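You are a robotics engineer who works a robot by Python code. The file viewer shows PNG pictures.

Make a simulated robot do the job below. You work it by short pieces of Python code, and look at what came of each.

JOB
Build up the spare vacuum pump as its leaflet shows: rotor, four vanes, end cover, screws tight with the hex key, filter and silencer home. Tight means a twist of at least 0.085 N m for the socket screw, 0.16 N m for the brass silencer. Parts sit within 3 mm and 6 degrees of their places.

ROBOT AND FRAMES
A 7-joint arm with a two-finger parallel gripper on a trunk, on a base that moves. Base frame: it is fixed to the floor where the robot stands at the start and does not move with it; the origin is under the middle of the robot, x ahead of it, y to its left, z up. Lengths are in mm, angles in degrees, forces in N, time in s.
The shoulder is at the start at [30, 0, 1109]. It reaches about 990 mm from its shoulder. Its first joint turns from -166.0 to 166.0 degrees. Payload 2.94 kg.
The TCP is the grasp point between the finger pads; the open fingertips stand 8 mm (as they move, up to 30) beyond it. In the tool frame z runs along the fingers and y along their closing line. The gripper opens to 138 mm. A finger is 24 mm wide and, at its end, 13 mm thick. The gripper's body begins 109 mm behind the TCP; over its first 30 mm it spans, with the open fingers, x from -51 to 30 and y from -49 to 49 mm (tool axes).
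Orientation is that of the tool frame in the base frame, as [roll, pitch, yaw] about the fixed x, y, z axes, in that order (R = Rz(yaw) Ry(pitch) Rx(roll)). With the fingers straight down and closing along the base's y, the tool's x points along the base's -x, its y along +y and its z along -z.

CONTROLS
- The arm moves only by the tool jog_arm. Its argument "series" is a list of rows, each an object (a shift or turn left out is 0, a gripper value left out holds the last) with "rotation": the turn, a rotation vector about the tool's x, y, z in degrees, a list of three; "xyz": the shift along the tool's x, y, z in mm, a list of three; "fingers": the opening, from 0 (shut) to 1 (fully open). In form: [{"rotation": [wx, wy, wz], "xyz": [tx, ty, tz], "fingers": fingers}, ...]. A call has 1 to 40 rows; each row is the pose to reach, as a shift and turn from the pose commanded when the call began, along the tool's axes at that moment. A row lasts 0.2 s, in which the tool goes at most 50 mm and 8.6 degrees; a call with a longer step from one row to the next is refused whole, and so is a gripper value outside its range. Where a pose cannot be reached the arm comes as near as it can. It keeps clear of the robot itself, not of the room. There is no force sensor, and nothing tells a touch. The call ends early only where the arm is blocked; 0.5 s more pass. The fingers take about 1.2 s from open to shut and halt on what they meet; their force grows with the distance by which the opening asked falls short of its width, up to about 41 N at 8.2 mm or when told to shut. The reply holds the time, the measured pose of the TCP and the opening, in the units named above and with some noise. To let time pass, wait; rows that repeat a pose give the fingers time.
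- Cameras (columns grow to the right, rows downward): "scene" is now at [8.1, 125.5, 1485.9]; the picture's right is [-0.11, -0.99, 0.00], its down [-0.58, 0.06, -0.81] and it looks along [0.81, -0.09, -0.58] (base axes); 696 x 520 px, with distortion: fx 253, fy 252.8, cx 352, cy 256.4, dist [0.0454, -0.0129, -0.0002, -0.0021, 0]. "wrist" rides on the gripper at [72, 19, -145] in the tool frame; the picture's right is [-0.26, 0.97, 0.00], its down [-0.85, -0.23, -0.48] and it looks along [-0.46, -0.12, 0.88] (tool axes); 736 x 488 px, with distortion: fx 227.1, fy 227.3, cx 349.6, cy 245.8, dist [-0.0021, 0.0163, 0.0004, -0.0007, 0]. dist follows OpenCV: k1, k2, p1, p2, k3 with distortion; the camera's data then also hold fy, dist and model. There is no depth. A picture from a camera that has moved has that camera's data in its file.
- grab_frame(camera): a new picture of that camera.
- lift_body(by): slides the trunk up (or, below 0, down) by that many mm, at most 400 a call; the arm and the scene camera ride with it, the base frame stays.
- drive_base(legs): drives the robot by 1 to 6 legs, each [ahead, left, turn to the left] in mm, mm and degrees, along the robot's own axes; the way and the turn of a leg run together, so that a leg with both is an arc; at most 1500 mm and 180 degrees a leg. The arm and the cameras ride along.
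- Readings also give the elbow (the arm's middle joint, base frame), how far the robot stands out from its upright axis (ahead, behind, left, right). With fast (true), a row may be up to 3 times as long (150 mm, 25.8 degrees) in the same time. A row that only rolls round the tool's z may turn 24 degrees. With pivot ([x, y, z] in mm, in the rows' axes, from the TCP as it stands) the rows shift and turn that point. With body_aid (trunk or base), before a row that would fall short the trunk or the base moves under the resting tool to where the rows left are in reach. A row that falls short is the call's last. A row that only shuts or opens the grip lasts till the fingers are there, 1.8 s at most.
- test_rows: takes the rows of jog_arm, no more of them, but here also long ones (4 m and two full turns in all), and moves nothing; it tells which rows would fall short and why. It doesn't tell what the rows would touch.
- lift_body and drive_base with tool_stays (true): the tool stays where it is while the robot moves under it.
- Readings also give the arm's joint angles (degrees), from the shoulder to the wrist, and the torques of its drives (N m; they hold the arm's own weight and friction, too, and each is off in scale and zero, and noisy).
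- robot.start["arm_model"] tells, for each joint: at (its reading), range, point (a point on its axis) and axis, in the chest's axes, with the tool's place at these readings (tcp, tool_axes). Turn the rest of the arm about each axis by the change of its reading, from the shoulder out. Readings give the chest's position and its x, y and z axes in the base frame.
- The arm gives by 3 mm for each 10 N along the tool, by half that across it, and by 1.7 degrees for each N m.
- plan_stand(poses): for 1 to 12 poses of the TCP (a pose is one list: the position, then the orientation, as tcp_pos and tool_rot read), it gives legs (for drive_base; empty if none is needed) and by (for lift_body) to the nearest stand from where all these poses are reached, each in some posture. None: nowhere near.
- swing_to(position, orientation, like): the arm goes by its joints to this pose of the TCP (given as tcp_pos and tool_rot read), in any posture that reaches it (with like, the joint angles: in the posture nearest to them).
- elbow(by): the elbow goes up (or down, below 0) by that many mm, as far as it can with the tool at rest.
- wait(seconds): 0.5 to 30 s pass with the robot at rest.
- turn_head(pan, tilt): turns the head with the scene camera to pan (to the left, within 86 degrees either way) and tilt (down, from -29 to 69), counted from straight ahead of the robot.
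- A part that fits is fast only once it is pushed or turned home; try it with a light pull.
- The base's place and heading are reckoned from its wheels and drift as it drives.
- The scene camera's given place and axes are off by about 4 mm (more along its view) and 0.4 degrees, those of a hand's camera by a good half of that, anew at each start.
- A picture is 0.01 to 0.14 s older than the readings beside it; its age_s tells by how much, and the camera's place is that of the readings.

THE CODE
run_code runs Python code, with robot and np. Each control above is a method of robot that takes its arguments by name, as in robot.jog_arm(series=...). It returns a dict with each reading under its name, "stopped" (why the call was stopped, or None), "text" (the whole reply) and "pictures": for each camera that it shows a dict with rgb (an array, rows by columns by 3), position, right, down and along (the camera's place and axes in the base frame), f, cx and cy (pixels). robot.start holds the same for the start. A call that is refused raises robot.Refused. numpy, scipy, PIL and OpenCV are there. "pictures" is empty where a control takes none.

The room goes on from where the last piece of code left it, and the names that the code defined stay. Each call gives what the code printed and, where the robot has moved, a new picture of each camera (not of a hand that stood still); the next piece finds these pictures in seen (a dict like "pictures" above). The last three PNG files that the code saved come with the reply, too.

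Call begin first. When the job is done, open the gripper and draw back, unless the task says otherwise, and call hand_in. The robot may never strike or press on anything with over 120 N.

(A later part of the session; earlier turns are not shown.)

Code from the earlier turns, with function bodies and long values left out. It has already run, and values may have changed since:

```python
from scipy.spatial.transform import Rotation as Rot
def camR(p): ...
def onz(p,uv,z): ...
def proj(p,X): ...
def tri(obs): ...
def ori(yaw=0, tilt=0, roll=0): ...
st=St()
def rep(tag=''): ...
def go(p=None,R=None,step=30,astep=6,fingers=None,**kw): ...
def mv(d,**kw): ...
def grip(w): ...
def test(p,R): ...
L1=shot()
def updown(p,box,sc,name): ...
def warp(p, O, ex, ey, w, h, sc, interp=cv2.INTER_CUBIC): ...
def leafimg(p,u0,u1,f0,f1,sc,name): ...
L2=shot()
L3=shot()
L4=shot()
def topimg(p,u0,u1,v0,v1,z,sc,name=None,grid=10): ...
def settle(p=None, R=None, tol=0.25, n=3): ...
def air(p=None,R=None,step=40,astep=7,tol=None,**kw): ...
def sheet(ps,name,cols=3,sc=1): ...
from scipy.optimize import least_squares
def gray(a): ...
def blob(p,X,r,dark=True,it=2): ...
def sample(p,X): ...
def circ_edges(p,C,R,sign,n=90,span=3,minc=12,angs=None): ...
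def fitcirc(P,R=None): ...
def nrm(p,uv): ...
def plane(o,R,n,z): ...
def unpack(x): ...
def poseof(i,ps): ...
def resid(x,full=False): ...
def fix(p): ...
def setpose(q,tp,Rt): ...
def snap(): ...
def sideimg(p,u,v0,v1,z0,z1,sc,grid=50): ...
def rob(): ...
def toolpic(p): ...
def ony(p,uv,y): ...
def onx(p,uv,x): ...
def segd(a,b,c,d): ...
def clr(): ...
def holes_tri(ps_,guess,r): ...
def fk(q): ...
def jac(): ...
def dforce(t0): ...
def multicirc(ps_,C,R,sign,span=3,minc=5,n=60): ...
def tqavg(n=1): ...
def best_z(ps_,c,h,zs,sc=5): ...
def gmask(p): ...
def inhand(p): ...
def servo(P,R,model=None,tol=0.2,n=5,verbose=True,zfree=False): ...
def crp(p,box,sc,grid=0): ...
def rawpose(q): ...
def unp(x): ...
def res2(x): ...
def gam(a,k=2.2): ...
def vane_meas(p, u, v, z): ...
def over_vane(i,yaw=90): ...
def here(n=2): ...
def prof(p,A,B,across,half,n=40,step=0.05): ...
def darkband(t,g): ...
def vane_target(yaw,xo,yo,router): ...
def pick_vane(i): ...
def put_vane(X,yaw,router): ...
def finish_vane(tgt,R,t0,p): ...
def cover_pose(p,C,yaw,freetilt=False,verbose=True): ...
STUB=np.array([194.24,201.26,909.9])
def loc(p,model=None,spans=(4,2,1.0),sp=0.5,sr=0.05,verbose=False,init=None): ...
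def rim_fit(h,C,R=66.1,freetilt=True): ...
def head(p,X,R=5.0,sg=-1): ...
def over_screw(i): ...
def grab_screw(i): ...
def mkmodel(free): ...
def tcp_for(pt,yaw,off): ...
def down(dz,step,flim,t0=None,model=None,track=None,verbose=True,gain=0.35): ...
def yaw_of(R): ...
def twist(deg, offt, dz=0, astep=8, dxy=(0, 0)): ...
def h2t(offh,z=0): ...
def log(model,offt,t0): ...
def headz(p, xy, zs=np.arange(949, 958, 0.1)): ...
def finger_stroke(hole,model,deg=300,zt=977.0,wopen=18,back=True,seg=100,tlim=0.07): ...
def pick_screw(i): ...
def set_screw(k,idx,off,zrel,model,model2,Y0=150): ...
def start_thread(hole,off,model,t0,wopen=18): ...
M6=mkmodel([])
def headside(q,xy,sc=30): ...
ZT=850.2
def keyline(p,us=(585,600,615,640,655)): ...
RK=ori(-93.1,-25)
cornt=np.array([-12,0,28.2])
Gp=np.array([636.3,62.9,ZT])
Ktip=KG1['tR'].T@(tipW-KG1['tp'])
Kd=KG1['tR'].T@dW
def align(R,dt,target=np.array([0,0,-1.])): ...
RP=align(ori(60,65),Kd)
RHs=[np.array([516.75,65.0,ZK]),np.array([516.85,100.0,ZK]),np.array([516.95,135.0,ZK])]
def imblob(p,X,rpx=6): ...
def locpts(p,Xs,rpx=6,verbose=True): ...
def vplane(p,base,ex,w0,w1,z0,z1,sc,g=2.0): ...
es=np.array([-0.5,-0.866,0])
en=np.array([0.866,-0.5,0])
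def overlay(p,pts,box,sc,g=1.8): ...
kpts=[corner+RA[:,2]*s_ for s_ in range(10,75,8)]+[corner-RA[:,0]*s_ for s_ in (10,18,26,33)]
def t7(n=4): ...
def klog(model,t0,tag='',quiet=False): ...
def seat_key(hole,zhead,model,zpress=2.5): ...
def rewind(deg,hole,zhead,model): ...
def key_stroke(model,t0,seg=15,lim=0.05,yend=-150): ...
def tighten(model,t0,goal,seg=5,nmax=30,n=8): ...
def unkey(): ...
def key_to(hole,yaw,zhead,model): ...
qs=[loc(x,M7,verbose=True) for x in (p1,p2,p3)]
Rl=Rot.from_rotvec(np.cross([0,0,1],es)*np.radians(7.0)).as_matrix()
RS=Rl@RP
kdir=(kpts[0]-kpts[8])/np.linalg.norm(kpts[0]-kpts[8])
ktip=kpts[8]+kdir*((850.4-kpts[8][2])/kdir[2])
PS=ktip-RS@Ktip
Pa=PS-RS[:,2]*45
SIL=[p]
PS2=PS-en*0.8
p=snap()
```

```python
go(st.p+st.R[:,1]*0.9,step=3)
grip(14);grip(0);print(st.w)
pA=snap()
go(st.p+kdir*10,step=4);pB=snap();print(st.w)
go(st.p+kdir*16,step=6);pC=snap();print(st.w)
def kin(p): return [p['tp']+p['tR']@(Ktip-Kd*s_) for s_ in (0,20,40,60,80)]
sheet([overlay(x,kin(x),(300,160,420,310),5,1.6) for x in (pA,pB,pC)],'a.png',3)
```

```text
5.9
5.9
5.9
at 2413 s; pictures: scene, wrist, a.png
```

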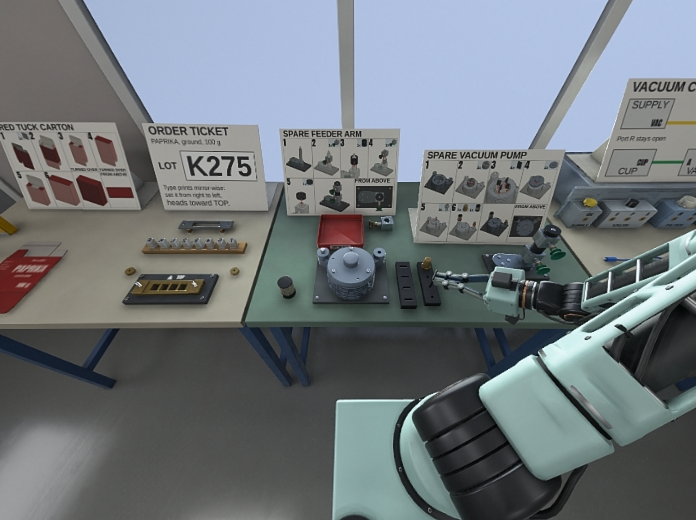

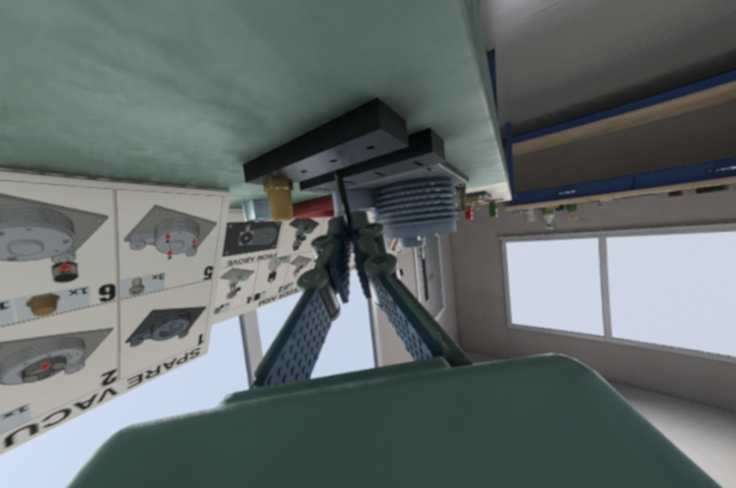

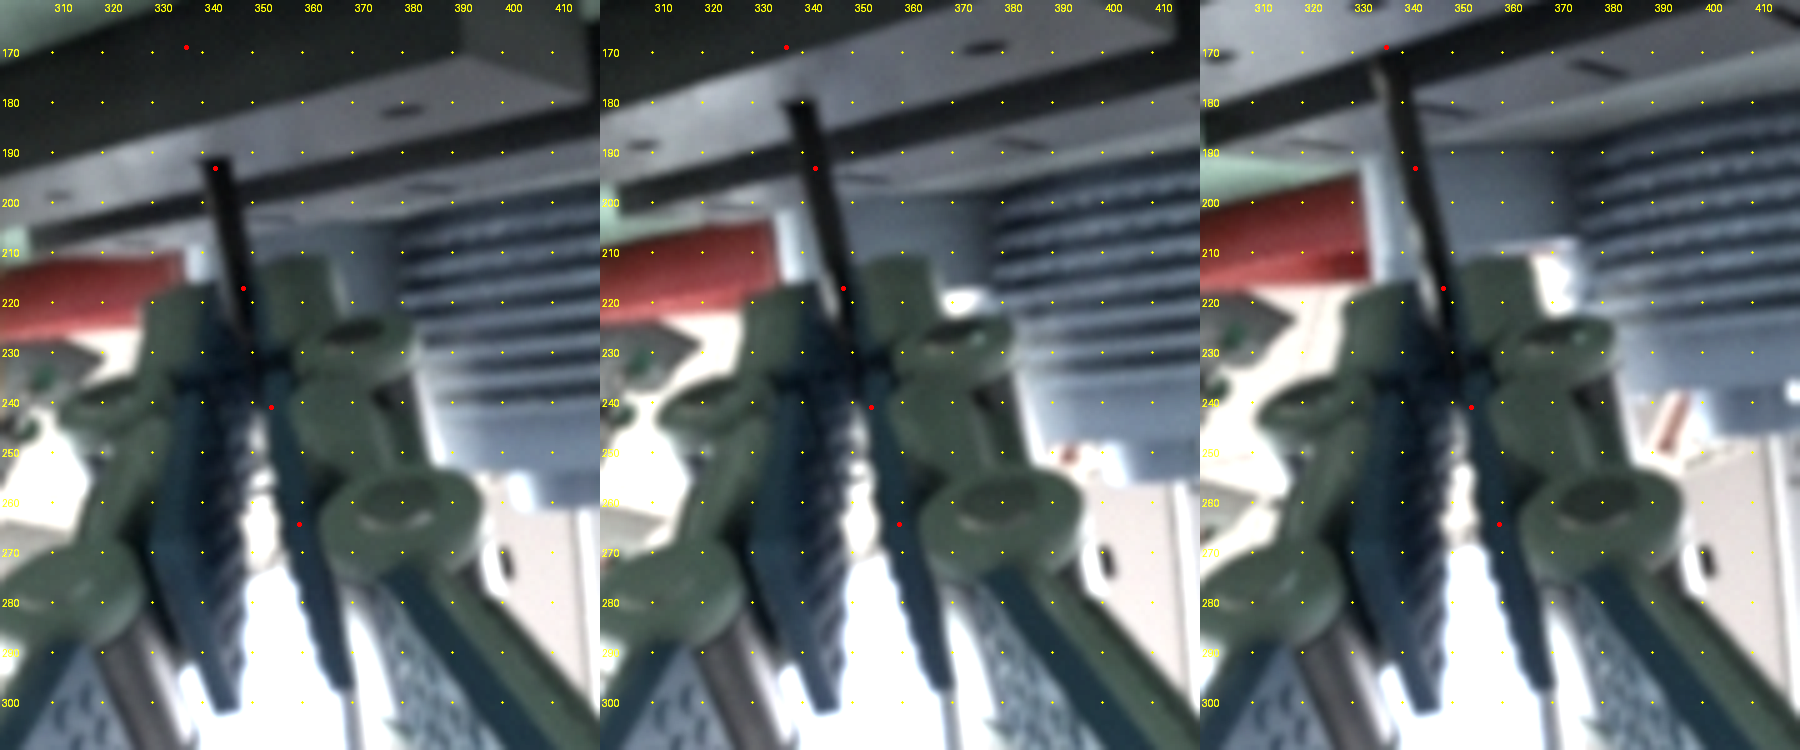

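```python
SIL.append(pC)
air(st.p+[10,-5,60],st.R,step=15)
air([585,65,1020],ori(30,10),step=20,astep=5);rep()
air([610,64,1010],ori(-45,0),step=20,astep=6);rep()
PK=Gp-RK@cornt
print(PK)
test(PK+[0,0,90],RK)
p=snap()
sheet([overlay(p,kin(p),(300,150,420,310),5,1.3)],'a.png',1)
```

```text
cmd [ 585.   65. 1020.] meas-cmd [-1.09 -2.38  1.2 ] rot [ 0.19 -0.12  0.28] w 5.9 q [ 35.3   8.8   5.  125.2  12.   41.5 -68.8] stop None
 cmd [ 610.   64. 1010.] meas-cmd [1.12 0.68 1.2 ] rot [-0.07  0.07  0.21] w 5.9 q [ 21.5  14.4  -7.4 118.4   2.5  47.3  15.1] stop None
[637.34  62.84 880.83]
every row is in reach
at 2422 s; pictures: scene, wrist, a.png
```

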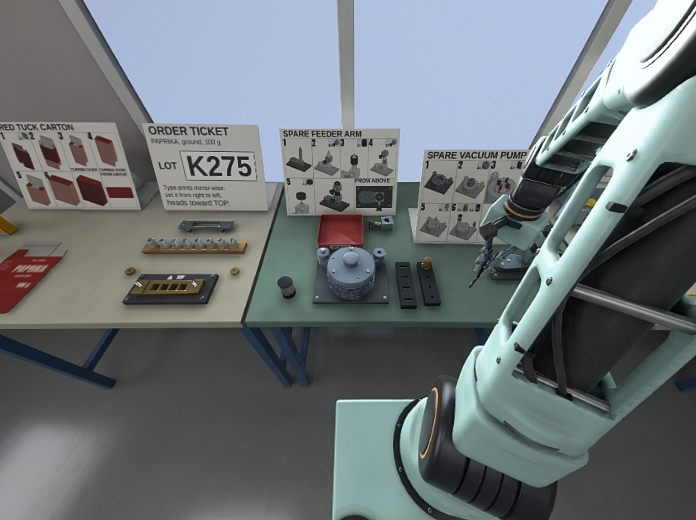

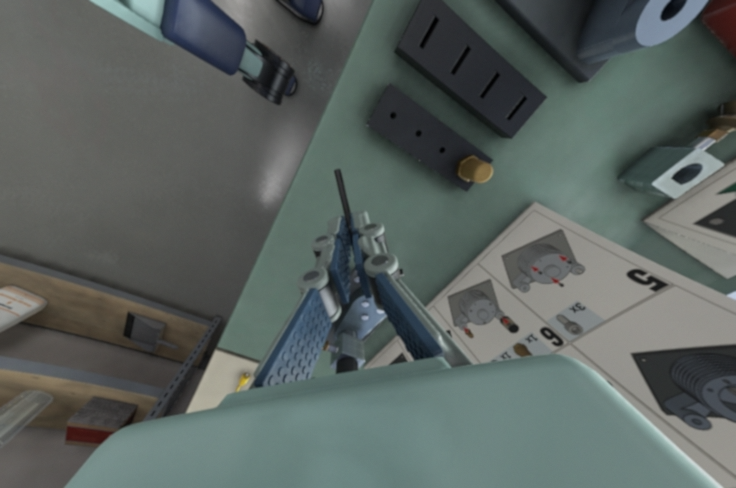

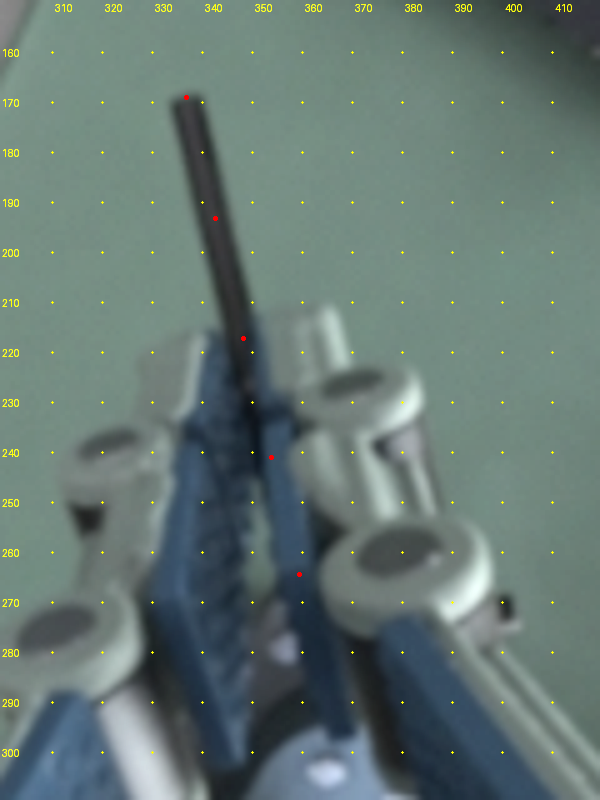

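```python
air(PK+[0,0,90],RK,step=20,astep=6)
air(PK+[0,0,12],RK,step=15);rep()
t0=tqavg(3)
p,hit=down(16,1.5,4.0,t0,model=False)
print(hit,p['tp']+p['tR']@cornt,p['tp']+p['tR']@Ktip)
```

```text
cmd [637.34  62.84 892.83] meas-cmd [-1.24 -2.06  1.27] rot [ 0.08 -0.3   0.37] w 5.9 q [ 35.6  39.8 -10.  107.   30.9  54.9  26.3] stop None
  cmd z 891.3 tp [637.37  62.37 891.87] F [-0.04 -0.07 -0.48]  w 5.9
  cmd z 889.8 tp [639.35  63.02 889.8 ] F [0.06 0.01 0.37]  w 5.9
  cmd z 888.3 tp [637.21  61.68 887.5 ] F [ 0.17  0.13 -0.17]  w 5.9
  cmd z 886.8 tp [637.36  62.42 886.3 ] F [ 0.01  0.2  -0.81]  w 5.9
  cmd z 885.3 tp [637.19  62.24 884.23] F [ 0.15  0.43 -0.66]  w 5.9
  cmd z 883.8 tp [635.86  62.87 884.  ] F [ 0.37  0.4  -1.04]  w 5.9
  cmd z 882.3 tp [636.73  61.87 881.47] F [ 0.13 -0.58 -0.73]  w 5.9
  cmd z 880.8 tp [636.68  62.29 880.86] F [-0.31  0.46 -0.73]  w 5.9
  cmd z 879.3 tp [636.57  63.   879.8 ] F [-0.22  0.27  1.46]  w 5.9
  cmd z 877.8 tp [636.54  63.   879.75] F [ 1.11 -0.47  7.35]  w 5.9
True [635.71  63.16 849.12] [577.28  66.27 852.23]
at 2438 s; pictures: scene, wrist
```

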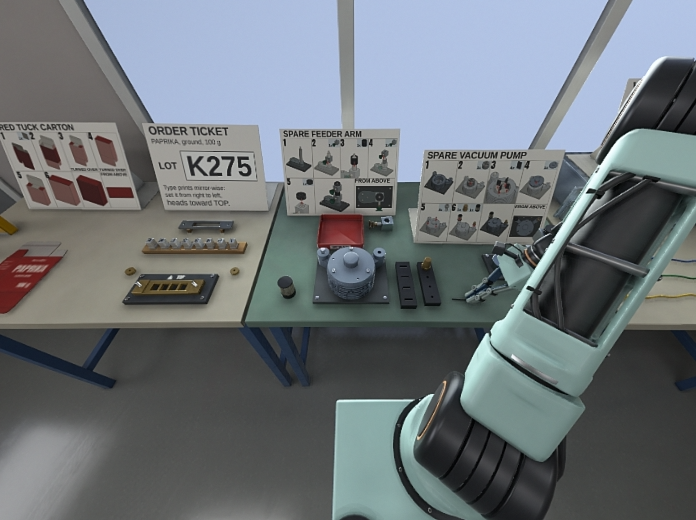

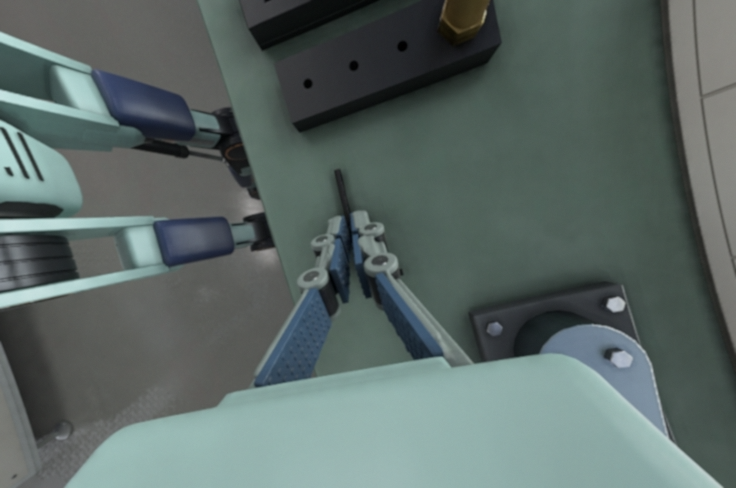

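```python
mv([0,0,2.6],step=3);print(dforce(t0))
grip(13);print(dforce(t0))
mv([0,0,8],step=4);grip(36)
mv([0,0,70],step=15)
p=snap();KF=p
topimg(p,550,700,30,120,ZT+2.5,6,'a.png')
```

```text
[ 0.17 -0.3   1.74]
[-0.09 -0.02  2.54]
at 2443 s; pictures: scene, wrist, a.png
```

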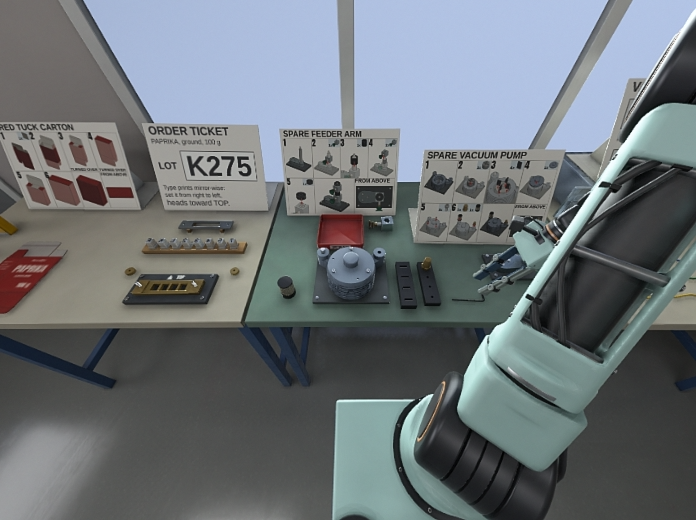

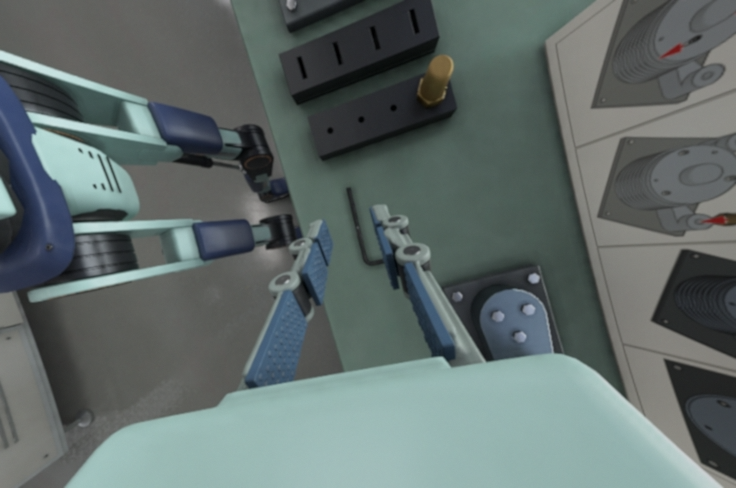

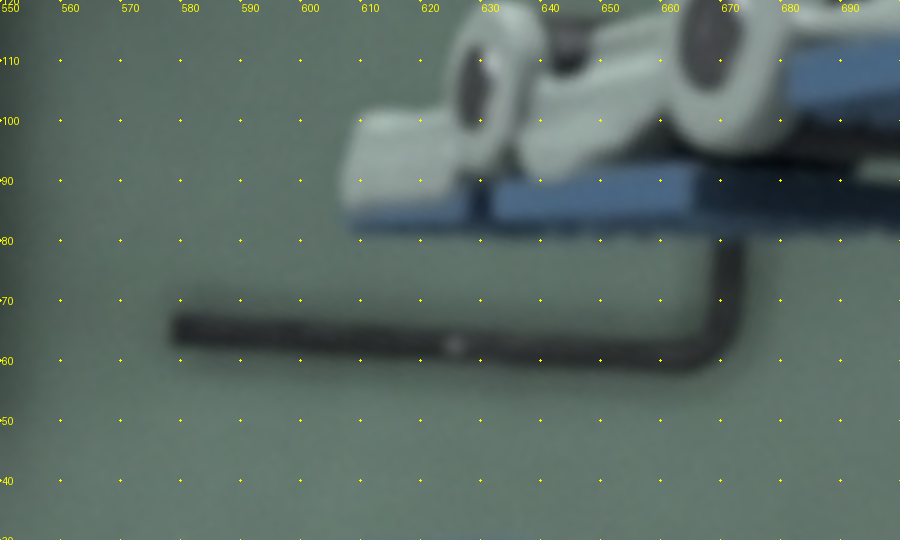

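```python
air([600,70,1040],ori(-45,0),step=25)
air([560,120,1040],ori(0,0),step=25)
for n in ['L1','L2','L3','L4']:
    x=globals()[n];print(n,type(x),x['tp'] if isinstance(x,dict) and 'tp' in x else None)
ims=[]
for x in SIL:
    d=np.array([517,172,0])-x['position'];d[2]=0;d/=np.linalg.norm(d);ex=np.array([d[1],-d[0],0])
    ims.append(vplane(x,np.array([517,172.]),ex,-25,25,855,925,10,1.5))
sheet(ims,'a.png',3)
```

```text
L1 <class 'dict'> None
L2 <class 'dict'> None
L3 <class 'dict'> None
L4 <class 'dict'> None
at 2448 s; pictures: scene, wrist, a.png
```

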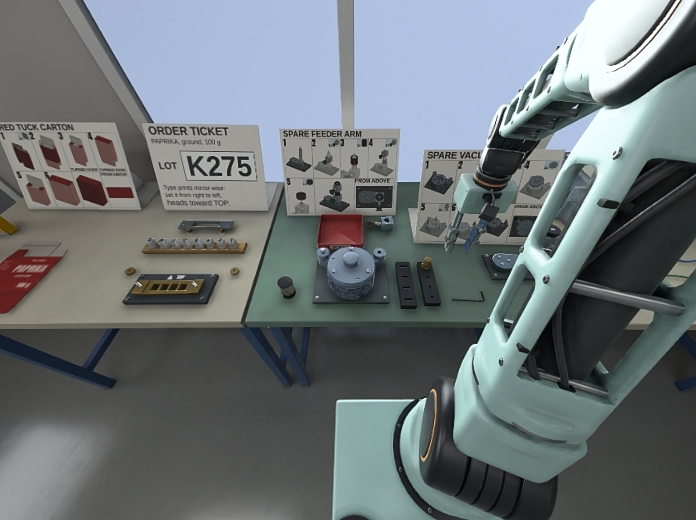

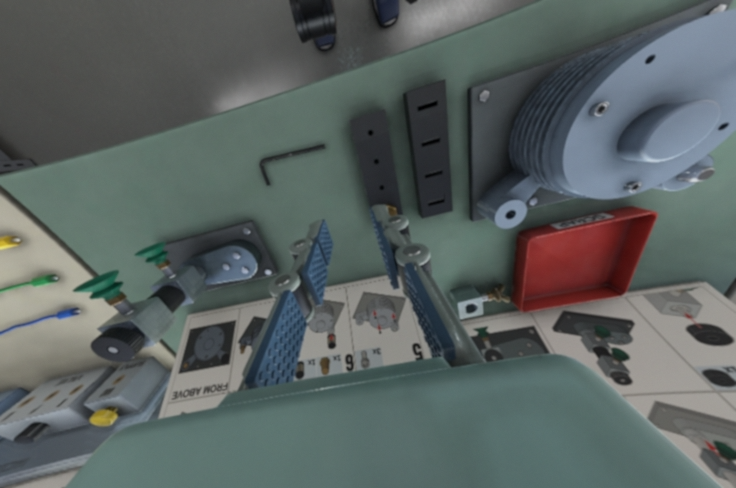

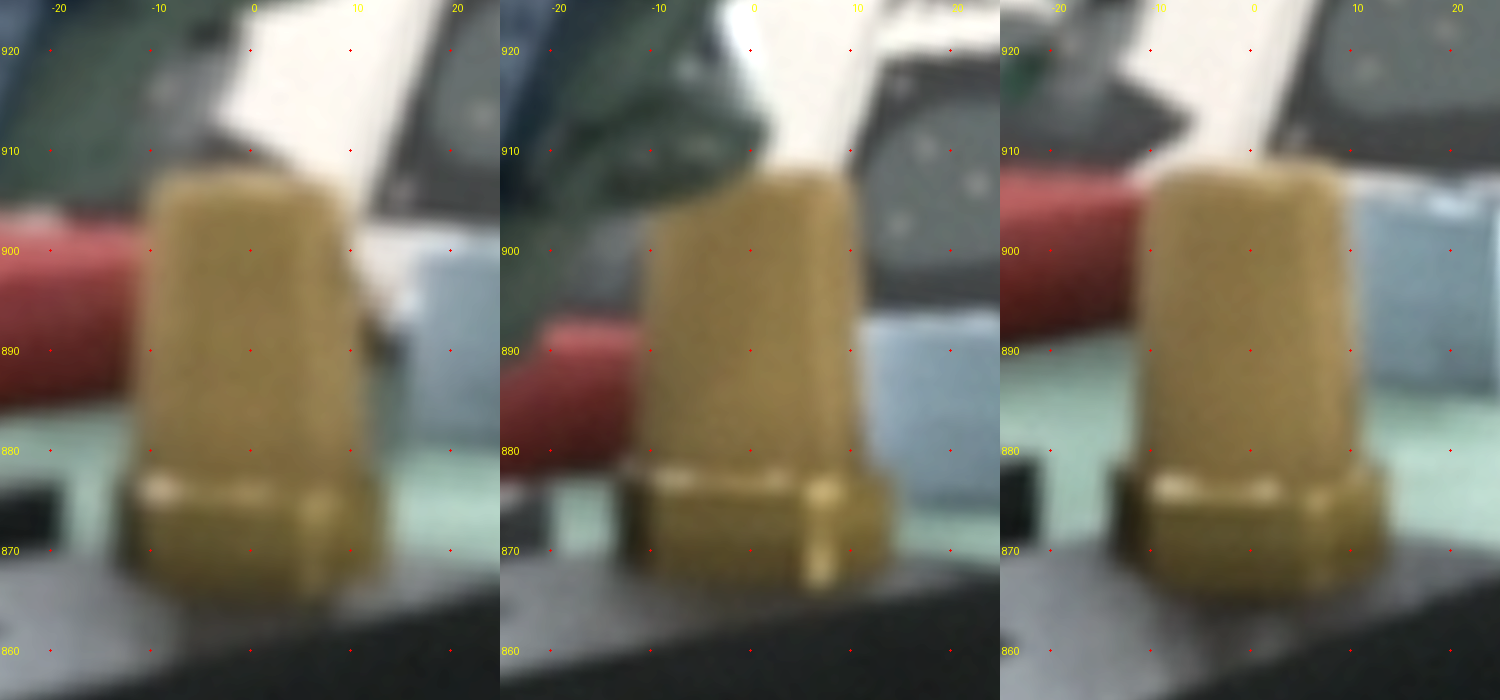

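```python
sheet([np.rot90(x['rgb'],2) for x in (L1,L2,L3,L4)],'a.png',2)
sheet([np.rot90(crp(SIL[1],(0,200,220,370),6),2)],'b.png',1)
```

```text
at 2448 s; pictures: a.png, b.png
```

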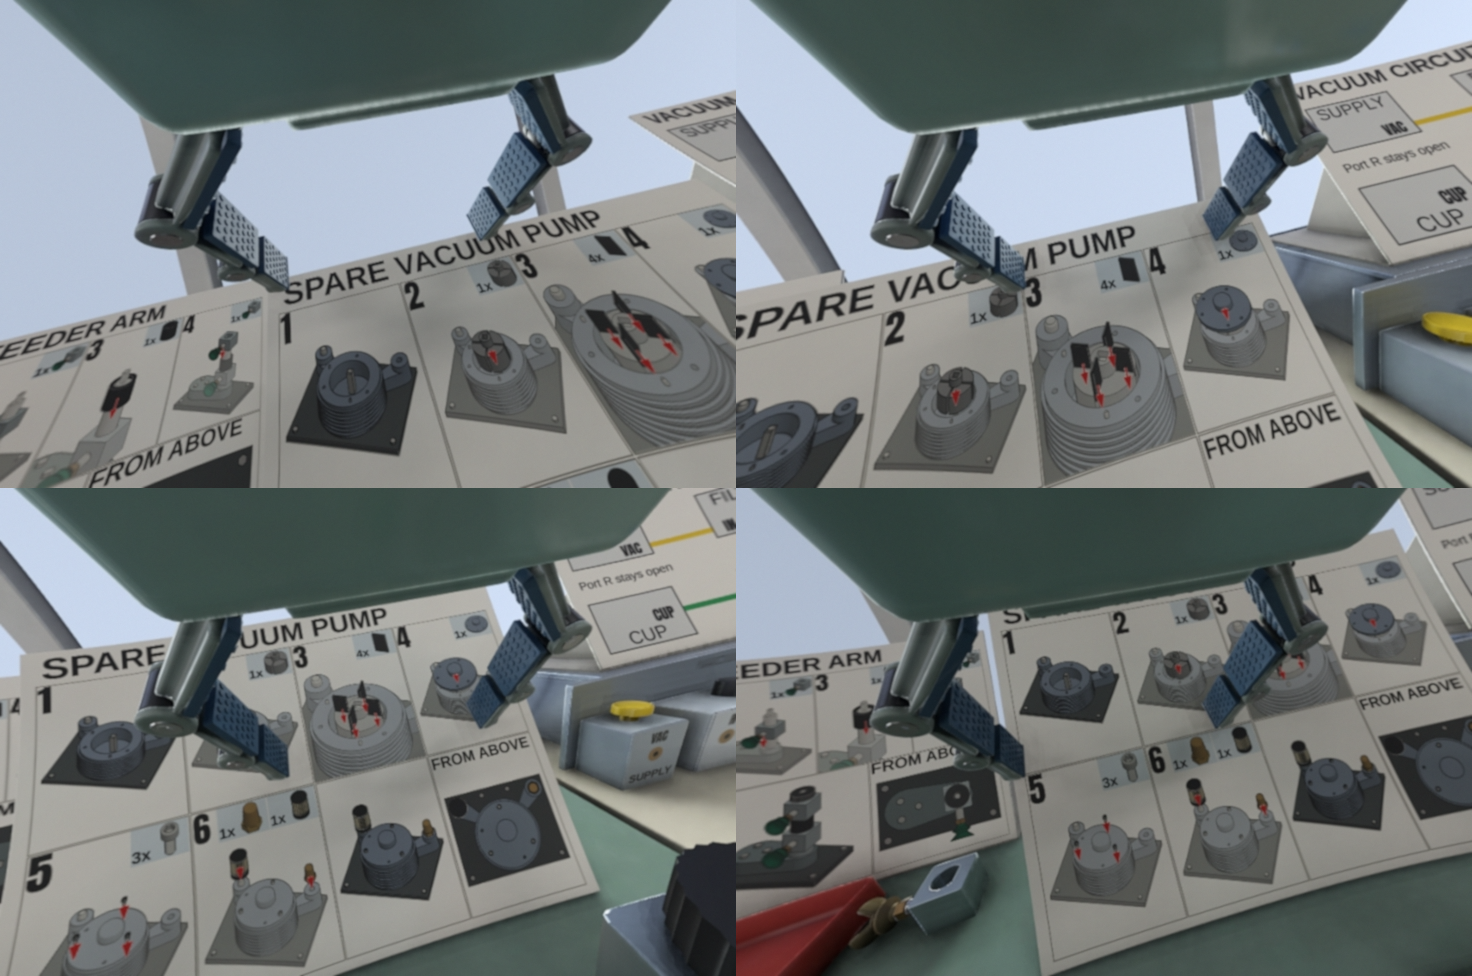

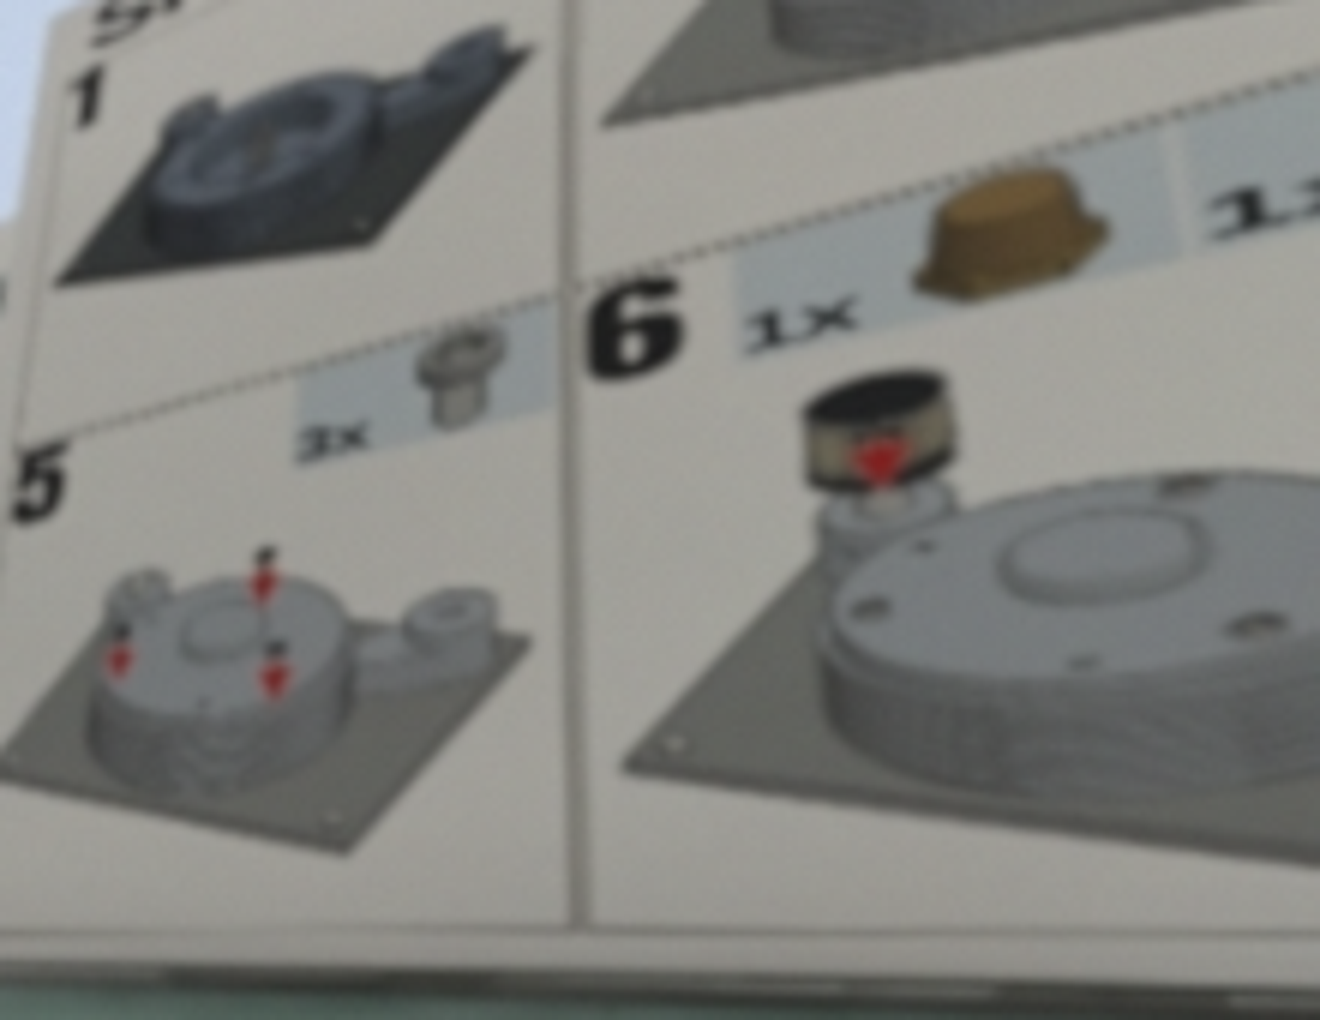

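```python
air([300,110,1090],ori(0,0),step=35)
grip(70)
FLV=[]
for P_,R_ in [([100,130,1010],ori(0,0)),([110,130,1000],ori(-60,20)),([95,100,990],ori(0,35)),([80,110,1010],ori(70,0))]:
    air(P_,R_,step=30);FLV.append(loc(snap(),M6,verbose=True))
sheet(FLV,'a.png',2)
```

```text
loc [  98.33  127.9  1009.44] dx [-0.13 -0.95  0.38  0.   -0.02 -0.  ] (85, 105, 3, 0.117)
loc [110.23 130.85 999.58] dx [-0.16  0.02 -0.39  0.01 -0.01  0.01] (32, 60, 1, 0.277)
loc [ 94.31  99.75 990.04] dx [-0.1  -0.3  -0.34 -0.02  0.03 -0.01] (63, 90, 2, 0.156)
loc [  80.38  110.13 1009.87] dx [ 0.04 -0.49 -0.18  0.01  0.   -0.04] (51, 60, 1, 0.087)
at 2462 s; pictures: scene, wrist, a.png
```

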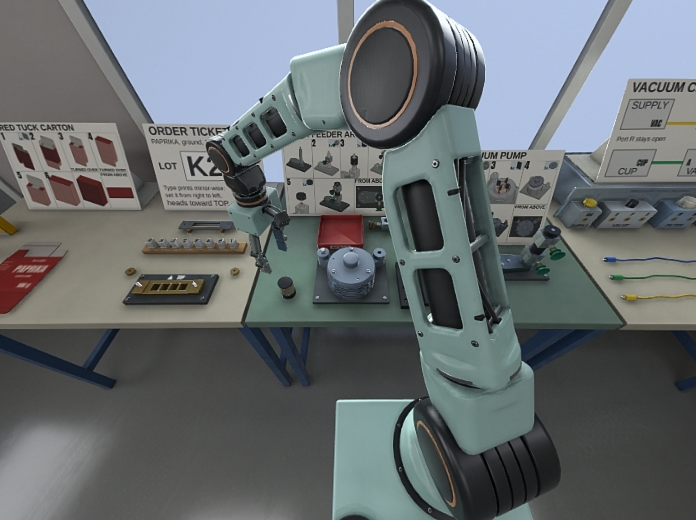

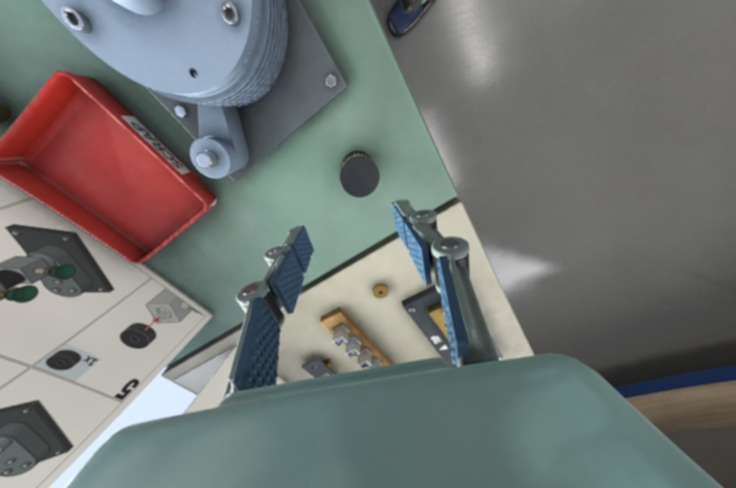

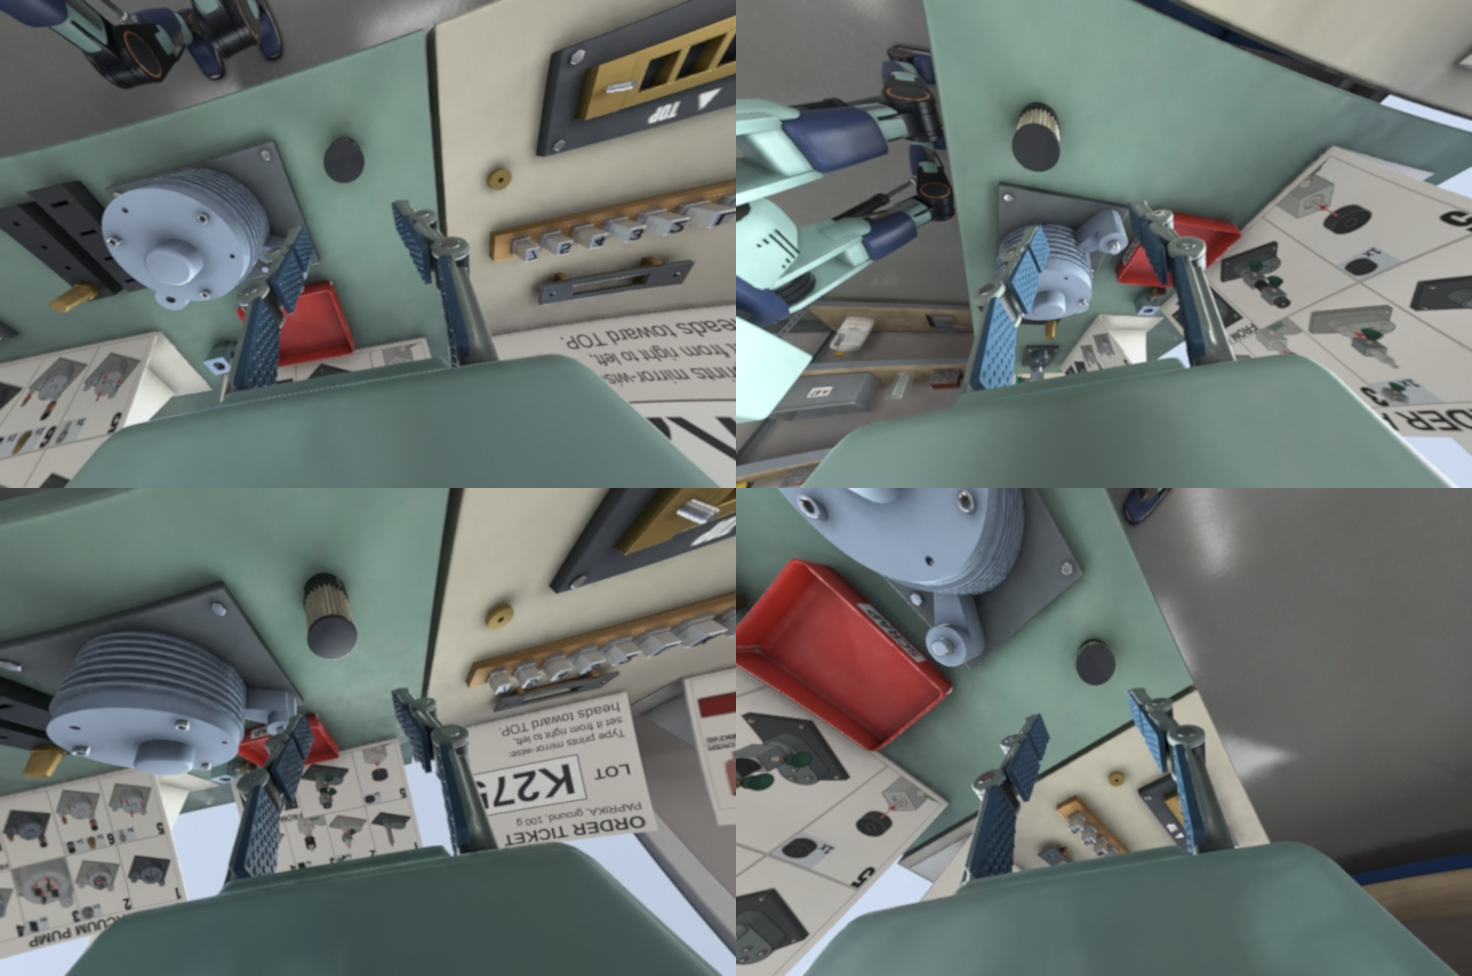

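```python
X=tri if False else None
uvs=[(343.5,161.5),(300.5,147),(331.5,148.5),(359.5,175.5)]
A_=np.zeros((3,3));b_=np.zeros(3)
for x,uv in zip(FLV,uvs):
    o=x['position'];d=onz(x,uv,900)-o;d/=np.linalg.norm(d);M=np.eye(3)-np.outer(d,d);A_+=M;b_+=M@o
FT=np.linalg.solve(A_,b_);print(FT)
sheet([topimg(x,FT[0]-30,FT[0]+30,FT[1]-30,FT[1]+30,FT[2],7) for x in FLV],'a.png',4)
ims=[]
for x in FLV[1:3]:
    d=FT-x['position'];d[2]=0;d/=np.linalg.norm(d);ex=np.array([d[1],-d[0],0])
    ims.append(vplane(x,FT-d*19,ex,-30,30,835,925,8,1.5))
sheet(ims,'b.png',2)
```

```text
[ 94.48  88.81 905.25]
at 2462 s; pictures: a.png, b.png
```

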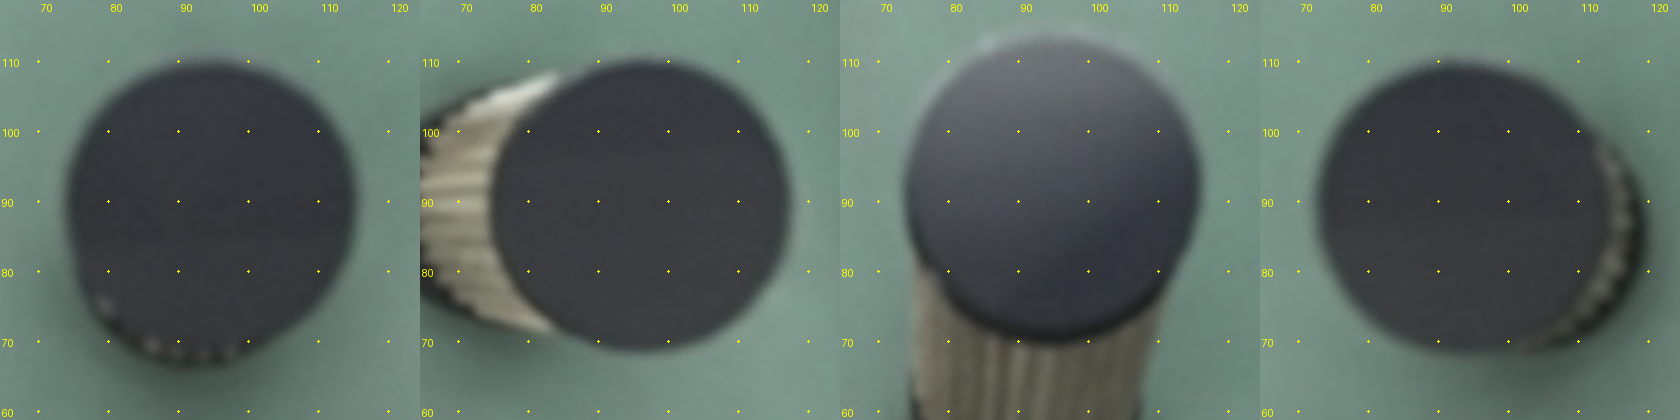

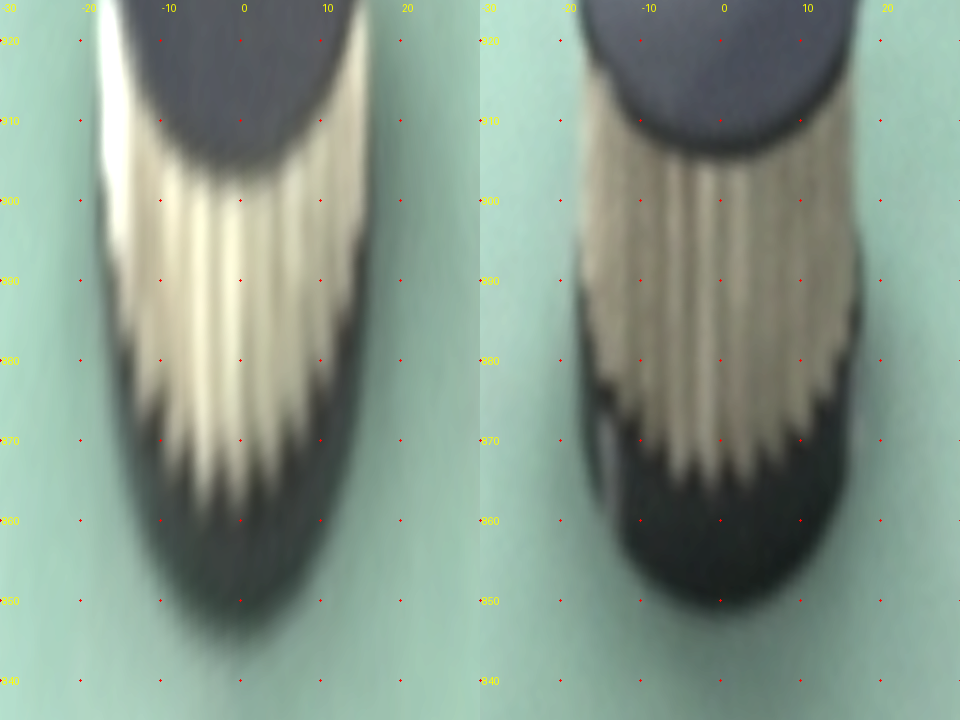

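```python
def far_edges(p,C,R,sign=1,half=95,span=3):
    d=np.array(C)-p['position'];a0=np.degrees(np.arctan2(d[1],d[0]))
    return circ_edges(p,C,R,sign,angs=np.linspace(a0-half,a0+half,50),span=span,minc=5)
C=np.array([94.5,89.3,910])
for it in range(2):
    E=[nrm(x,proj(x,far_edges(x,C,20,half=75))) for x in FLV]
    def f(y): return np.concatenate([np.hypot(*(plane(x['position'],camR(x),e,y[2])[:,:2]-y[:2]).T)-y[3] for x,e in zip(FLV,E)])
    so=least_squares(f,np.r_[C,20],loss='cauchy',f_scale=0.3);C=so.x[:3];print(so.x,np.median(abs(so.fun)))
FT=C.copy()
# stub side views
ims=[]
for x in [FLV[1],FLV[3],qs[0]]:
    d=STUB-x['position'];d[2]=0;d/=np.linalg.norm(d);ex=np.array([d[1],-d[0],0])
    ims.append(vplane(x,STUB,ex,-30,30,880,960,8,1.0))
    print(x['position']-STUB)
sheet(ims,'b.png',3)
```

```text
[ 94.45  88.73 909.33  20.61] 0.16918443392586546
[ 94.46  88.75 909.3   20.62] 0.17730299978136088
[-192.41 -113.54  199.17]
[ -51.97 -132.59  241.57]
[363.11 -66.22 176.9 ]
at 2462 s; pictures: b.png
```

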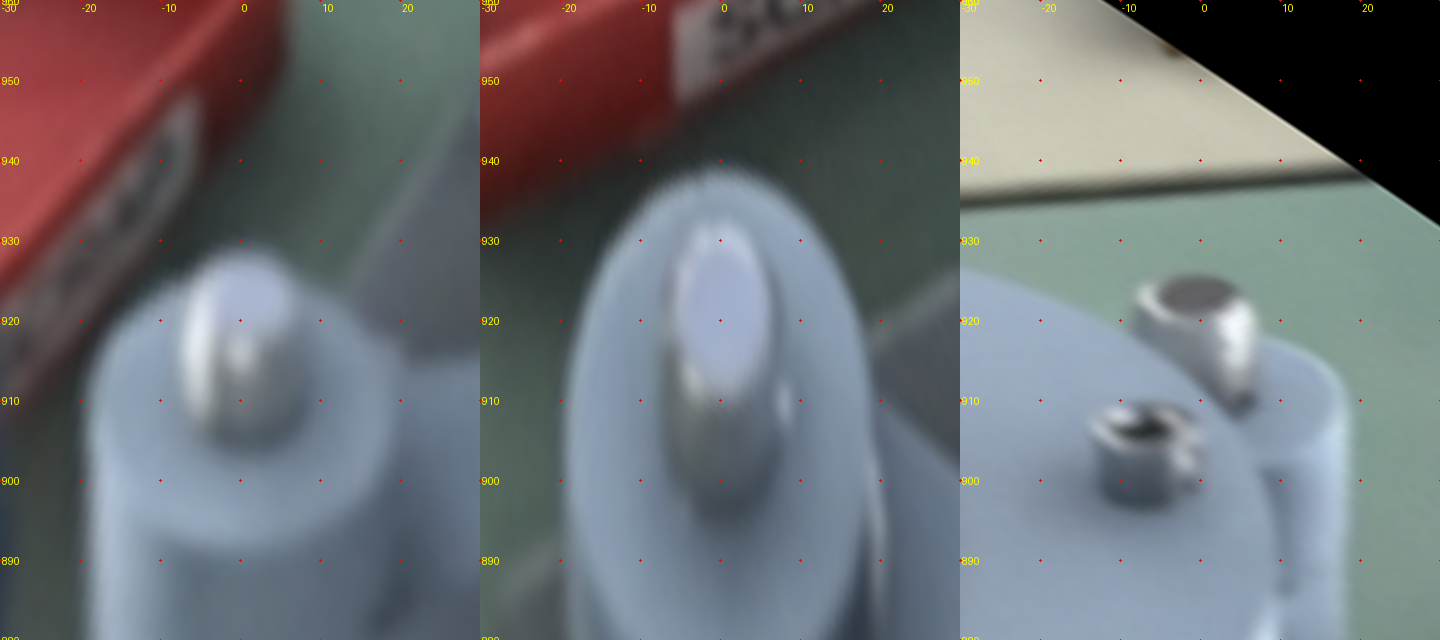

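```python
RF=ori(30,0)
air([FT[0],FT[1],1000],RF,step=25)
grip(62)
def filt_rel(q,z=909.3):
    e=far_edges(q,FT,20.6,half=100,span=3);c,r=fitcirc(e,20.6);return c[:2],r,len(e)
air([FT[0],FT[1],955],RF,step=15)
q=loc(snap(),M6,verbose=True);print(filt_rel(q),q['tp'],Rot.from_matrix(RF@q['tR'].T).as_rotvec(degrees=True))
c=filt_rel(q)[0]
mv(np.r_[c-q['tp'][:2],-25],step=8)
q=loc(snap(),M6,verbose=True);print(filt_rel(q),q['tp'])
topimg(q,FT[0]-40,FT[0]+40,FT[1]-40,FT[1]+40,909.3,8,'a.png')
```

```text
loc [ 94.52  87.37 955.31] dx [ 0.47 -0.55  0.18 -0.02  0.   -0.01] (69, 83, 1, 0.093)
(array([94.44, 88.59]), np.float64(0.08159933688764731), 50) [ 94.52  87.37 955.31] [-0.11 -0.24 -0.33]
loc [ 95.07  90.12 930.28] dx [ 0.81 -1.06 -0.07 -0.01 -0.01 -0.02] (58, 72, 1, 0.089)
(array([94.28, 88.74]), np.float64(0.10524440980162275), 50) [ 95.07  90.12 930.28]
at 2468 s; pictures: scene, wrist, a.png
```

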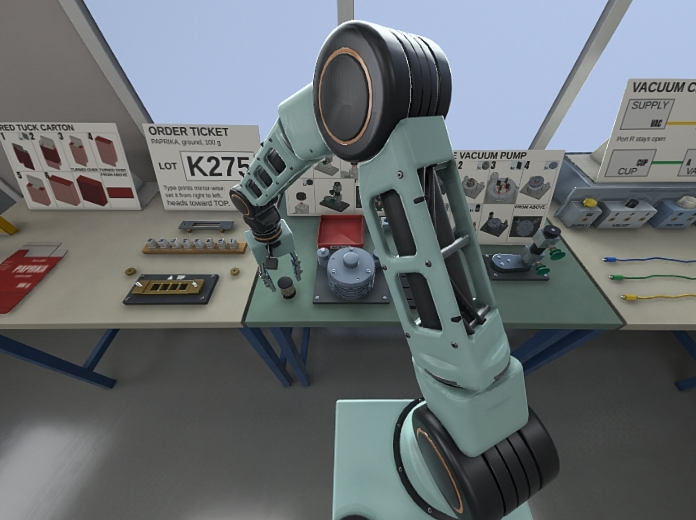

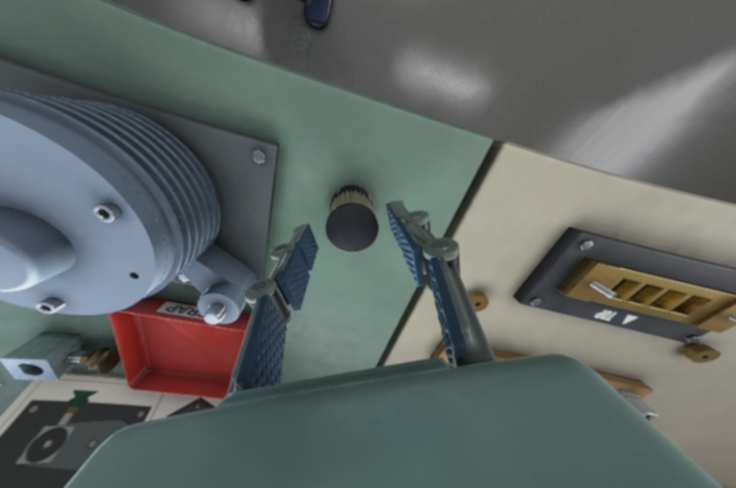

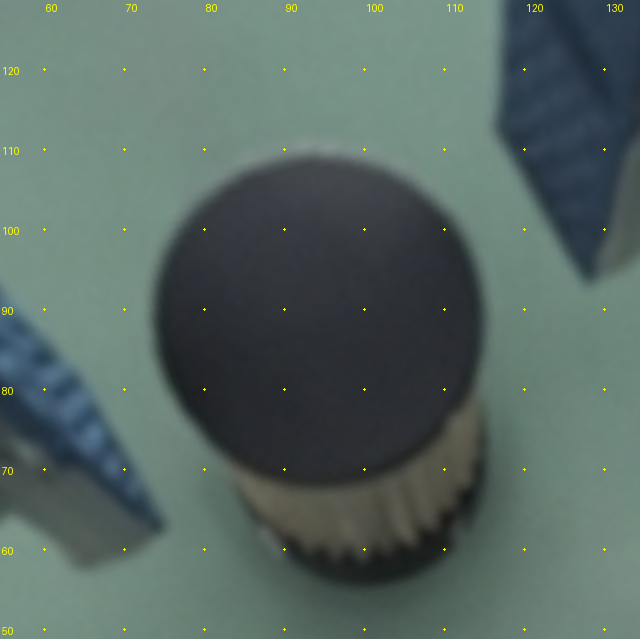

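```python
c=filt_rel(q)[0]
er=Rot.from_matrix(RF@q['tR'].T).as_rotvec()
go(st.p+np.r_[(c-q['tp'][:2])*0.8,913-q['tp'][2]],Rot.from_rotvec(er*0.8).as_matrix()@st.R,step=6)
for i in range(3):
    q=loc(snap(),M6);c=filt_rel(q)[0];e=c-q['tp'][:2];print(e,q['tp'],Rot.from_matrix(RF@q['tR'].T).as_rotvec(degrees=True))
    if np.linalg.norm(e)<0.5: break
    mv(np.r_[e*0.6,0],step=3)
FG0=q
grip(46);grip(0);print('w',st.w)
FG1=loc(snap(),M6,verbose=True);print(filt_rel(FG1))
```

```text
[ 0.59 -0.68] [ 93.81  89.55 912.95] [-0.09 -0.21 -0.27]
[-0.46  0.4 ] [ 94.73  88.36 913.29] [-0.05 -0.26 -0.3 ]
[-0.45 -0.65] [ 94.83  89.21 913.08] [-0.07 -0.24 -0.35]
w 40.7
loc [ 93.76  89.06 913.05] dx [ 0.65 -0.12  0.53 -0.01  0.01  0.  ] (55, 64, 1, 0.092)
(array([94.06, 88.48]), np.float64(0.1282831283278476), 47)
at 2474 s; pictures: scene, wrist
```

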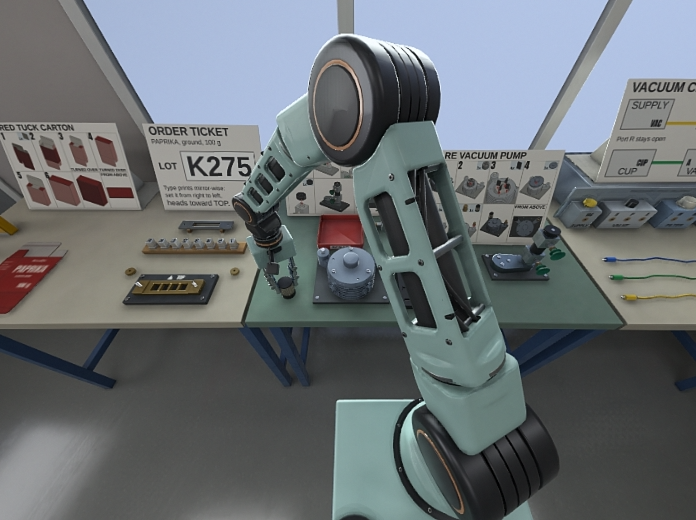

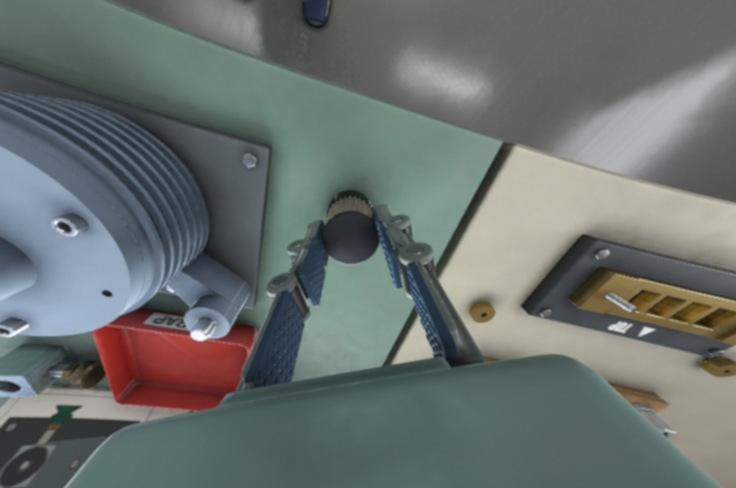

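```python
offF=FG1['tR'].T@(np.array([94.15,88.55,ZT])-FG1['tp']);axF=FG1['tR'].T@np.array([0,0,-1.]);print(offF,axF)
mv([0,0,20],step=6);mv([0,0,75],step=20)
FG2=snap()
MF=dict(circ=[M6['circ'][0],M6['circ'][1]],holes=M6['holes'],bright=[])
RFt=align(RF,axF)
air(STUB+[0,0,32]-RFt@offF,RFt,step=20)
q=loc(snap(),MF,verbose=True);print(q['tp']+q['tR']@offF-STUB,q['tR']@axF)
def ring(q,c,R,n=24): return [np.array(c)+R*np.array([np.cos(a),np.sin(a),0]) for a in np.linspace(0,2*np.pi,n,endpoint=False)]
sheet([overlay(x,ring(x,x['tp']+x['tR']@offF,20.5)+ring(x,x['tp']+x['tR']@(offF-59.2*axF),20.5),(310,170,390,275),7,1.5) for x in (FG1,FG2,q)],'a.png',3)
```

```text
[ 0.84 -0.27 62.85] [ 0. -0.  1.]
loc [ 195.46  201.97 1004.9 ] dx [ 0.04 -0.68  0.47 -0.02 -0.    0.03] (92, 99, 2, 0.095)
[ 1.63 -0.07 32.15] [ 0. -0. -1.]
at 2480 s; pictures: scene, wrist, a.png
```

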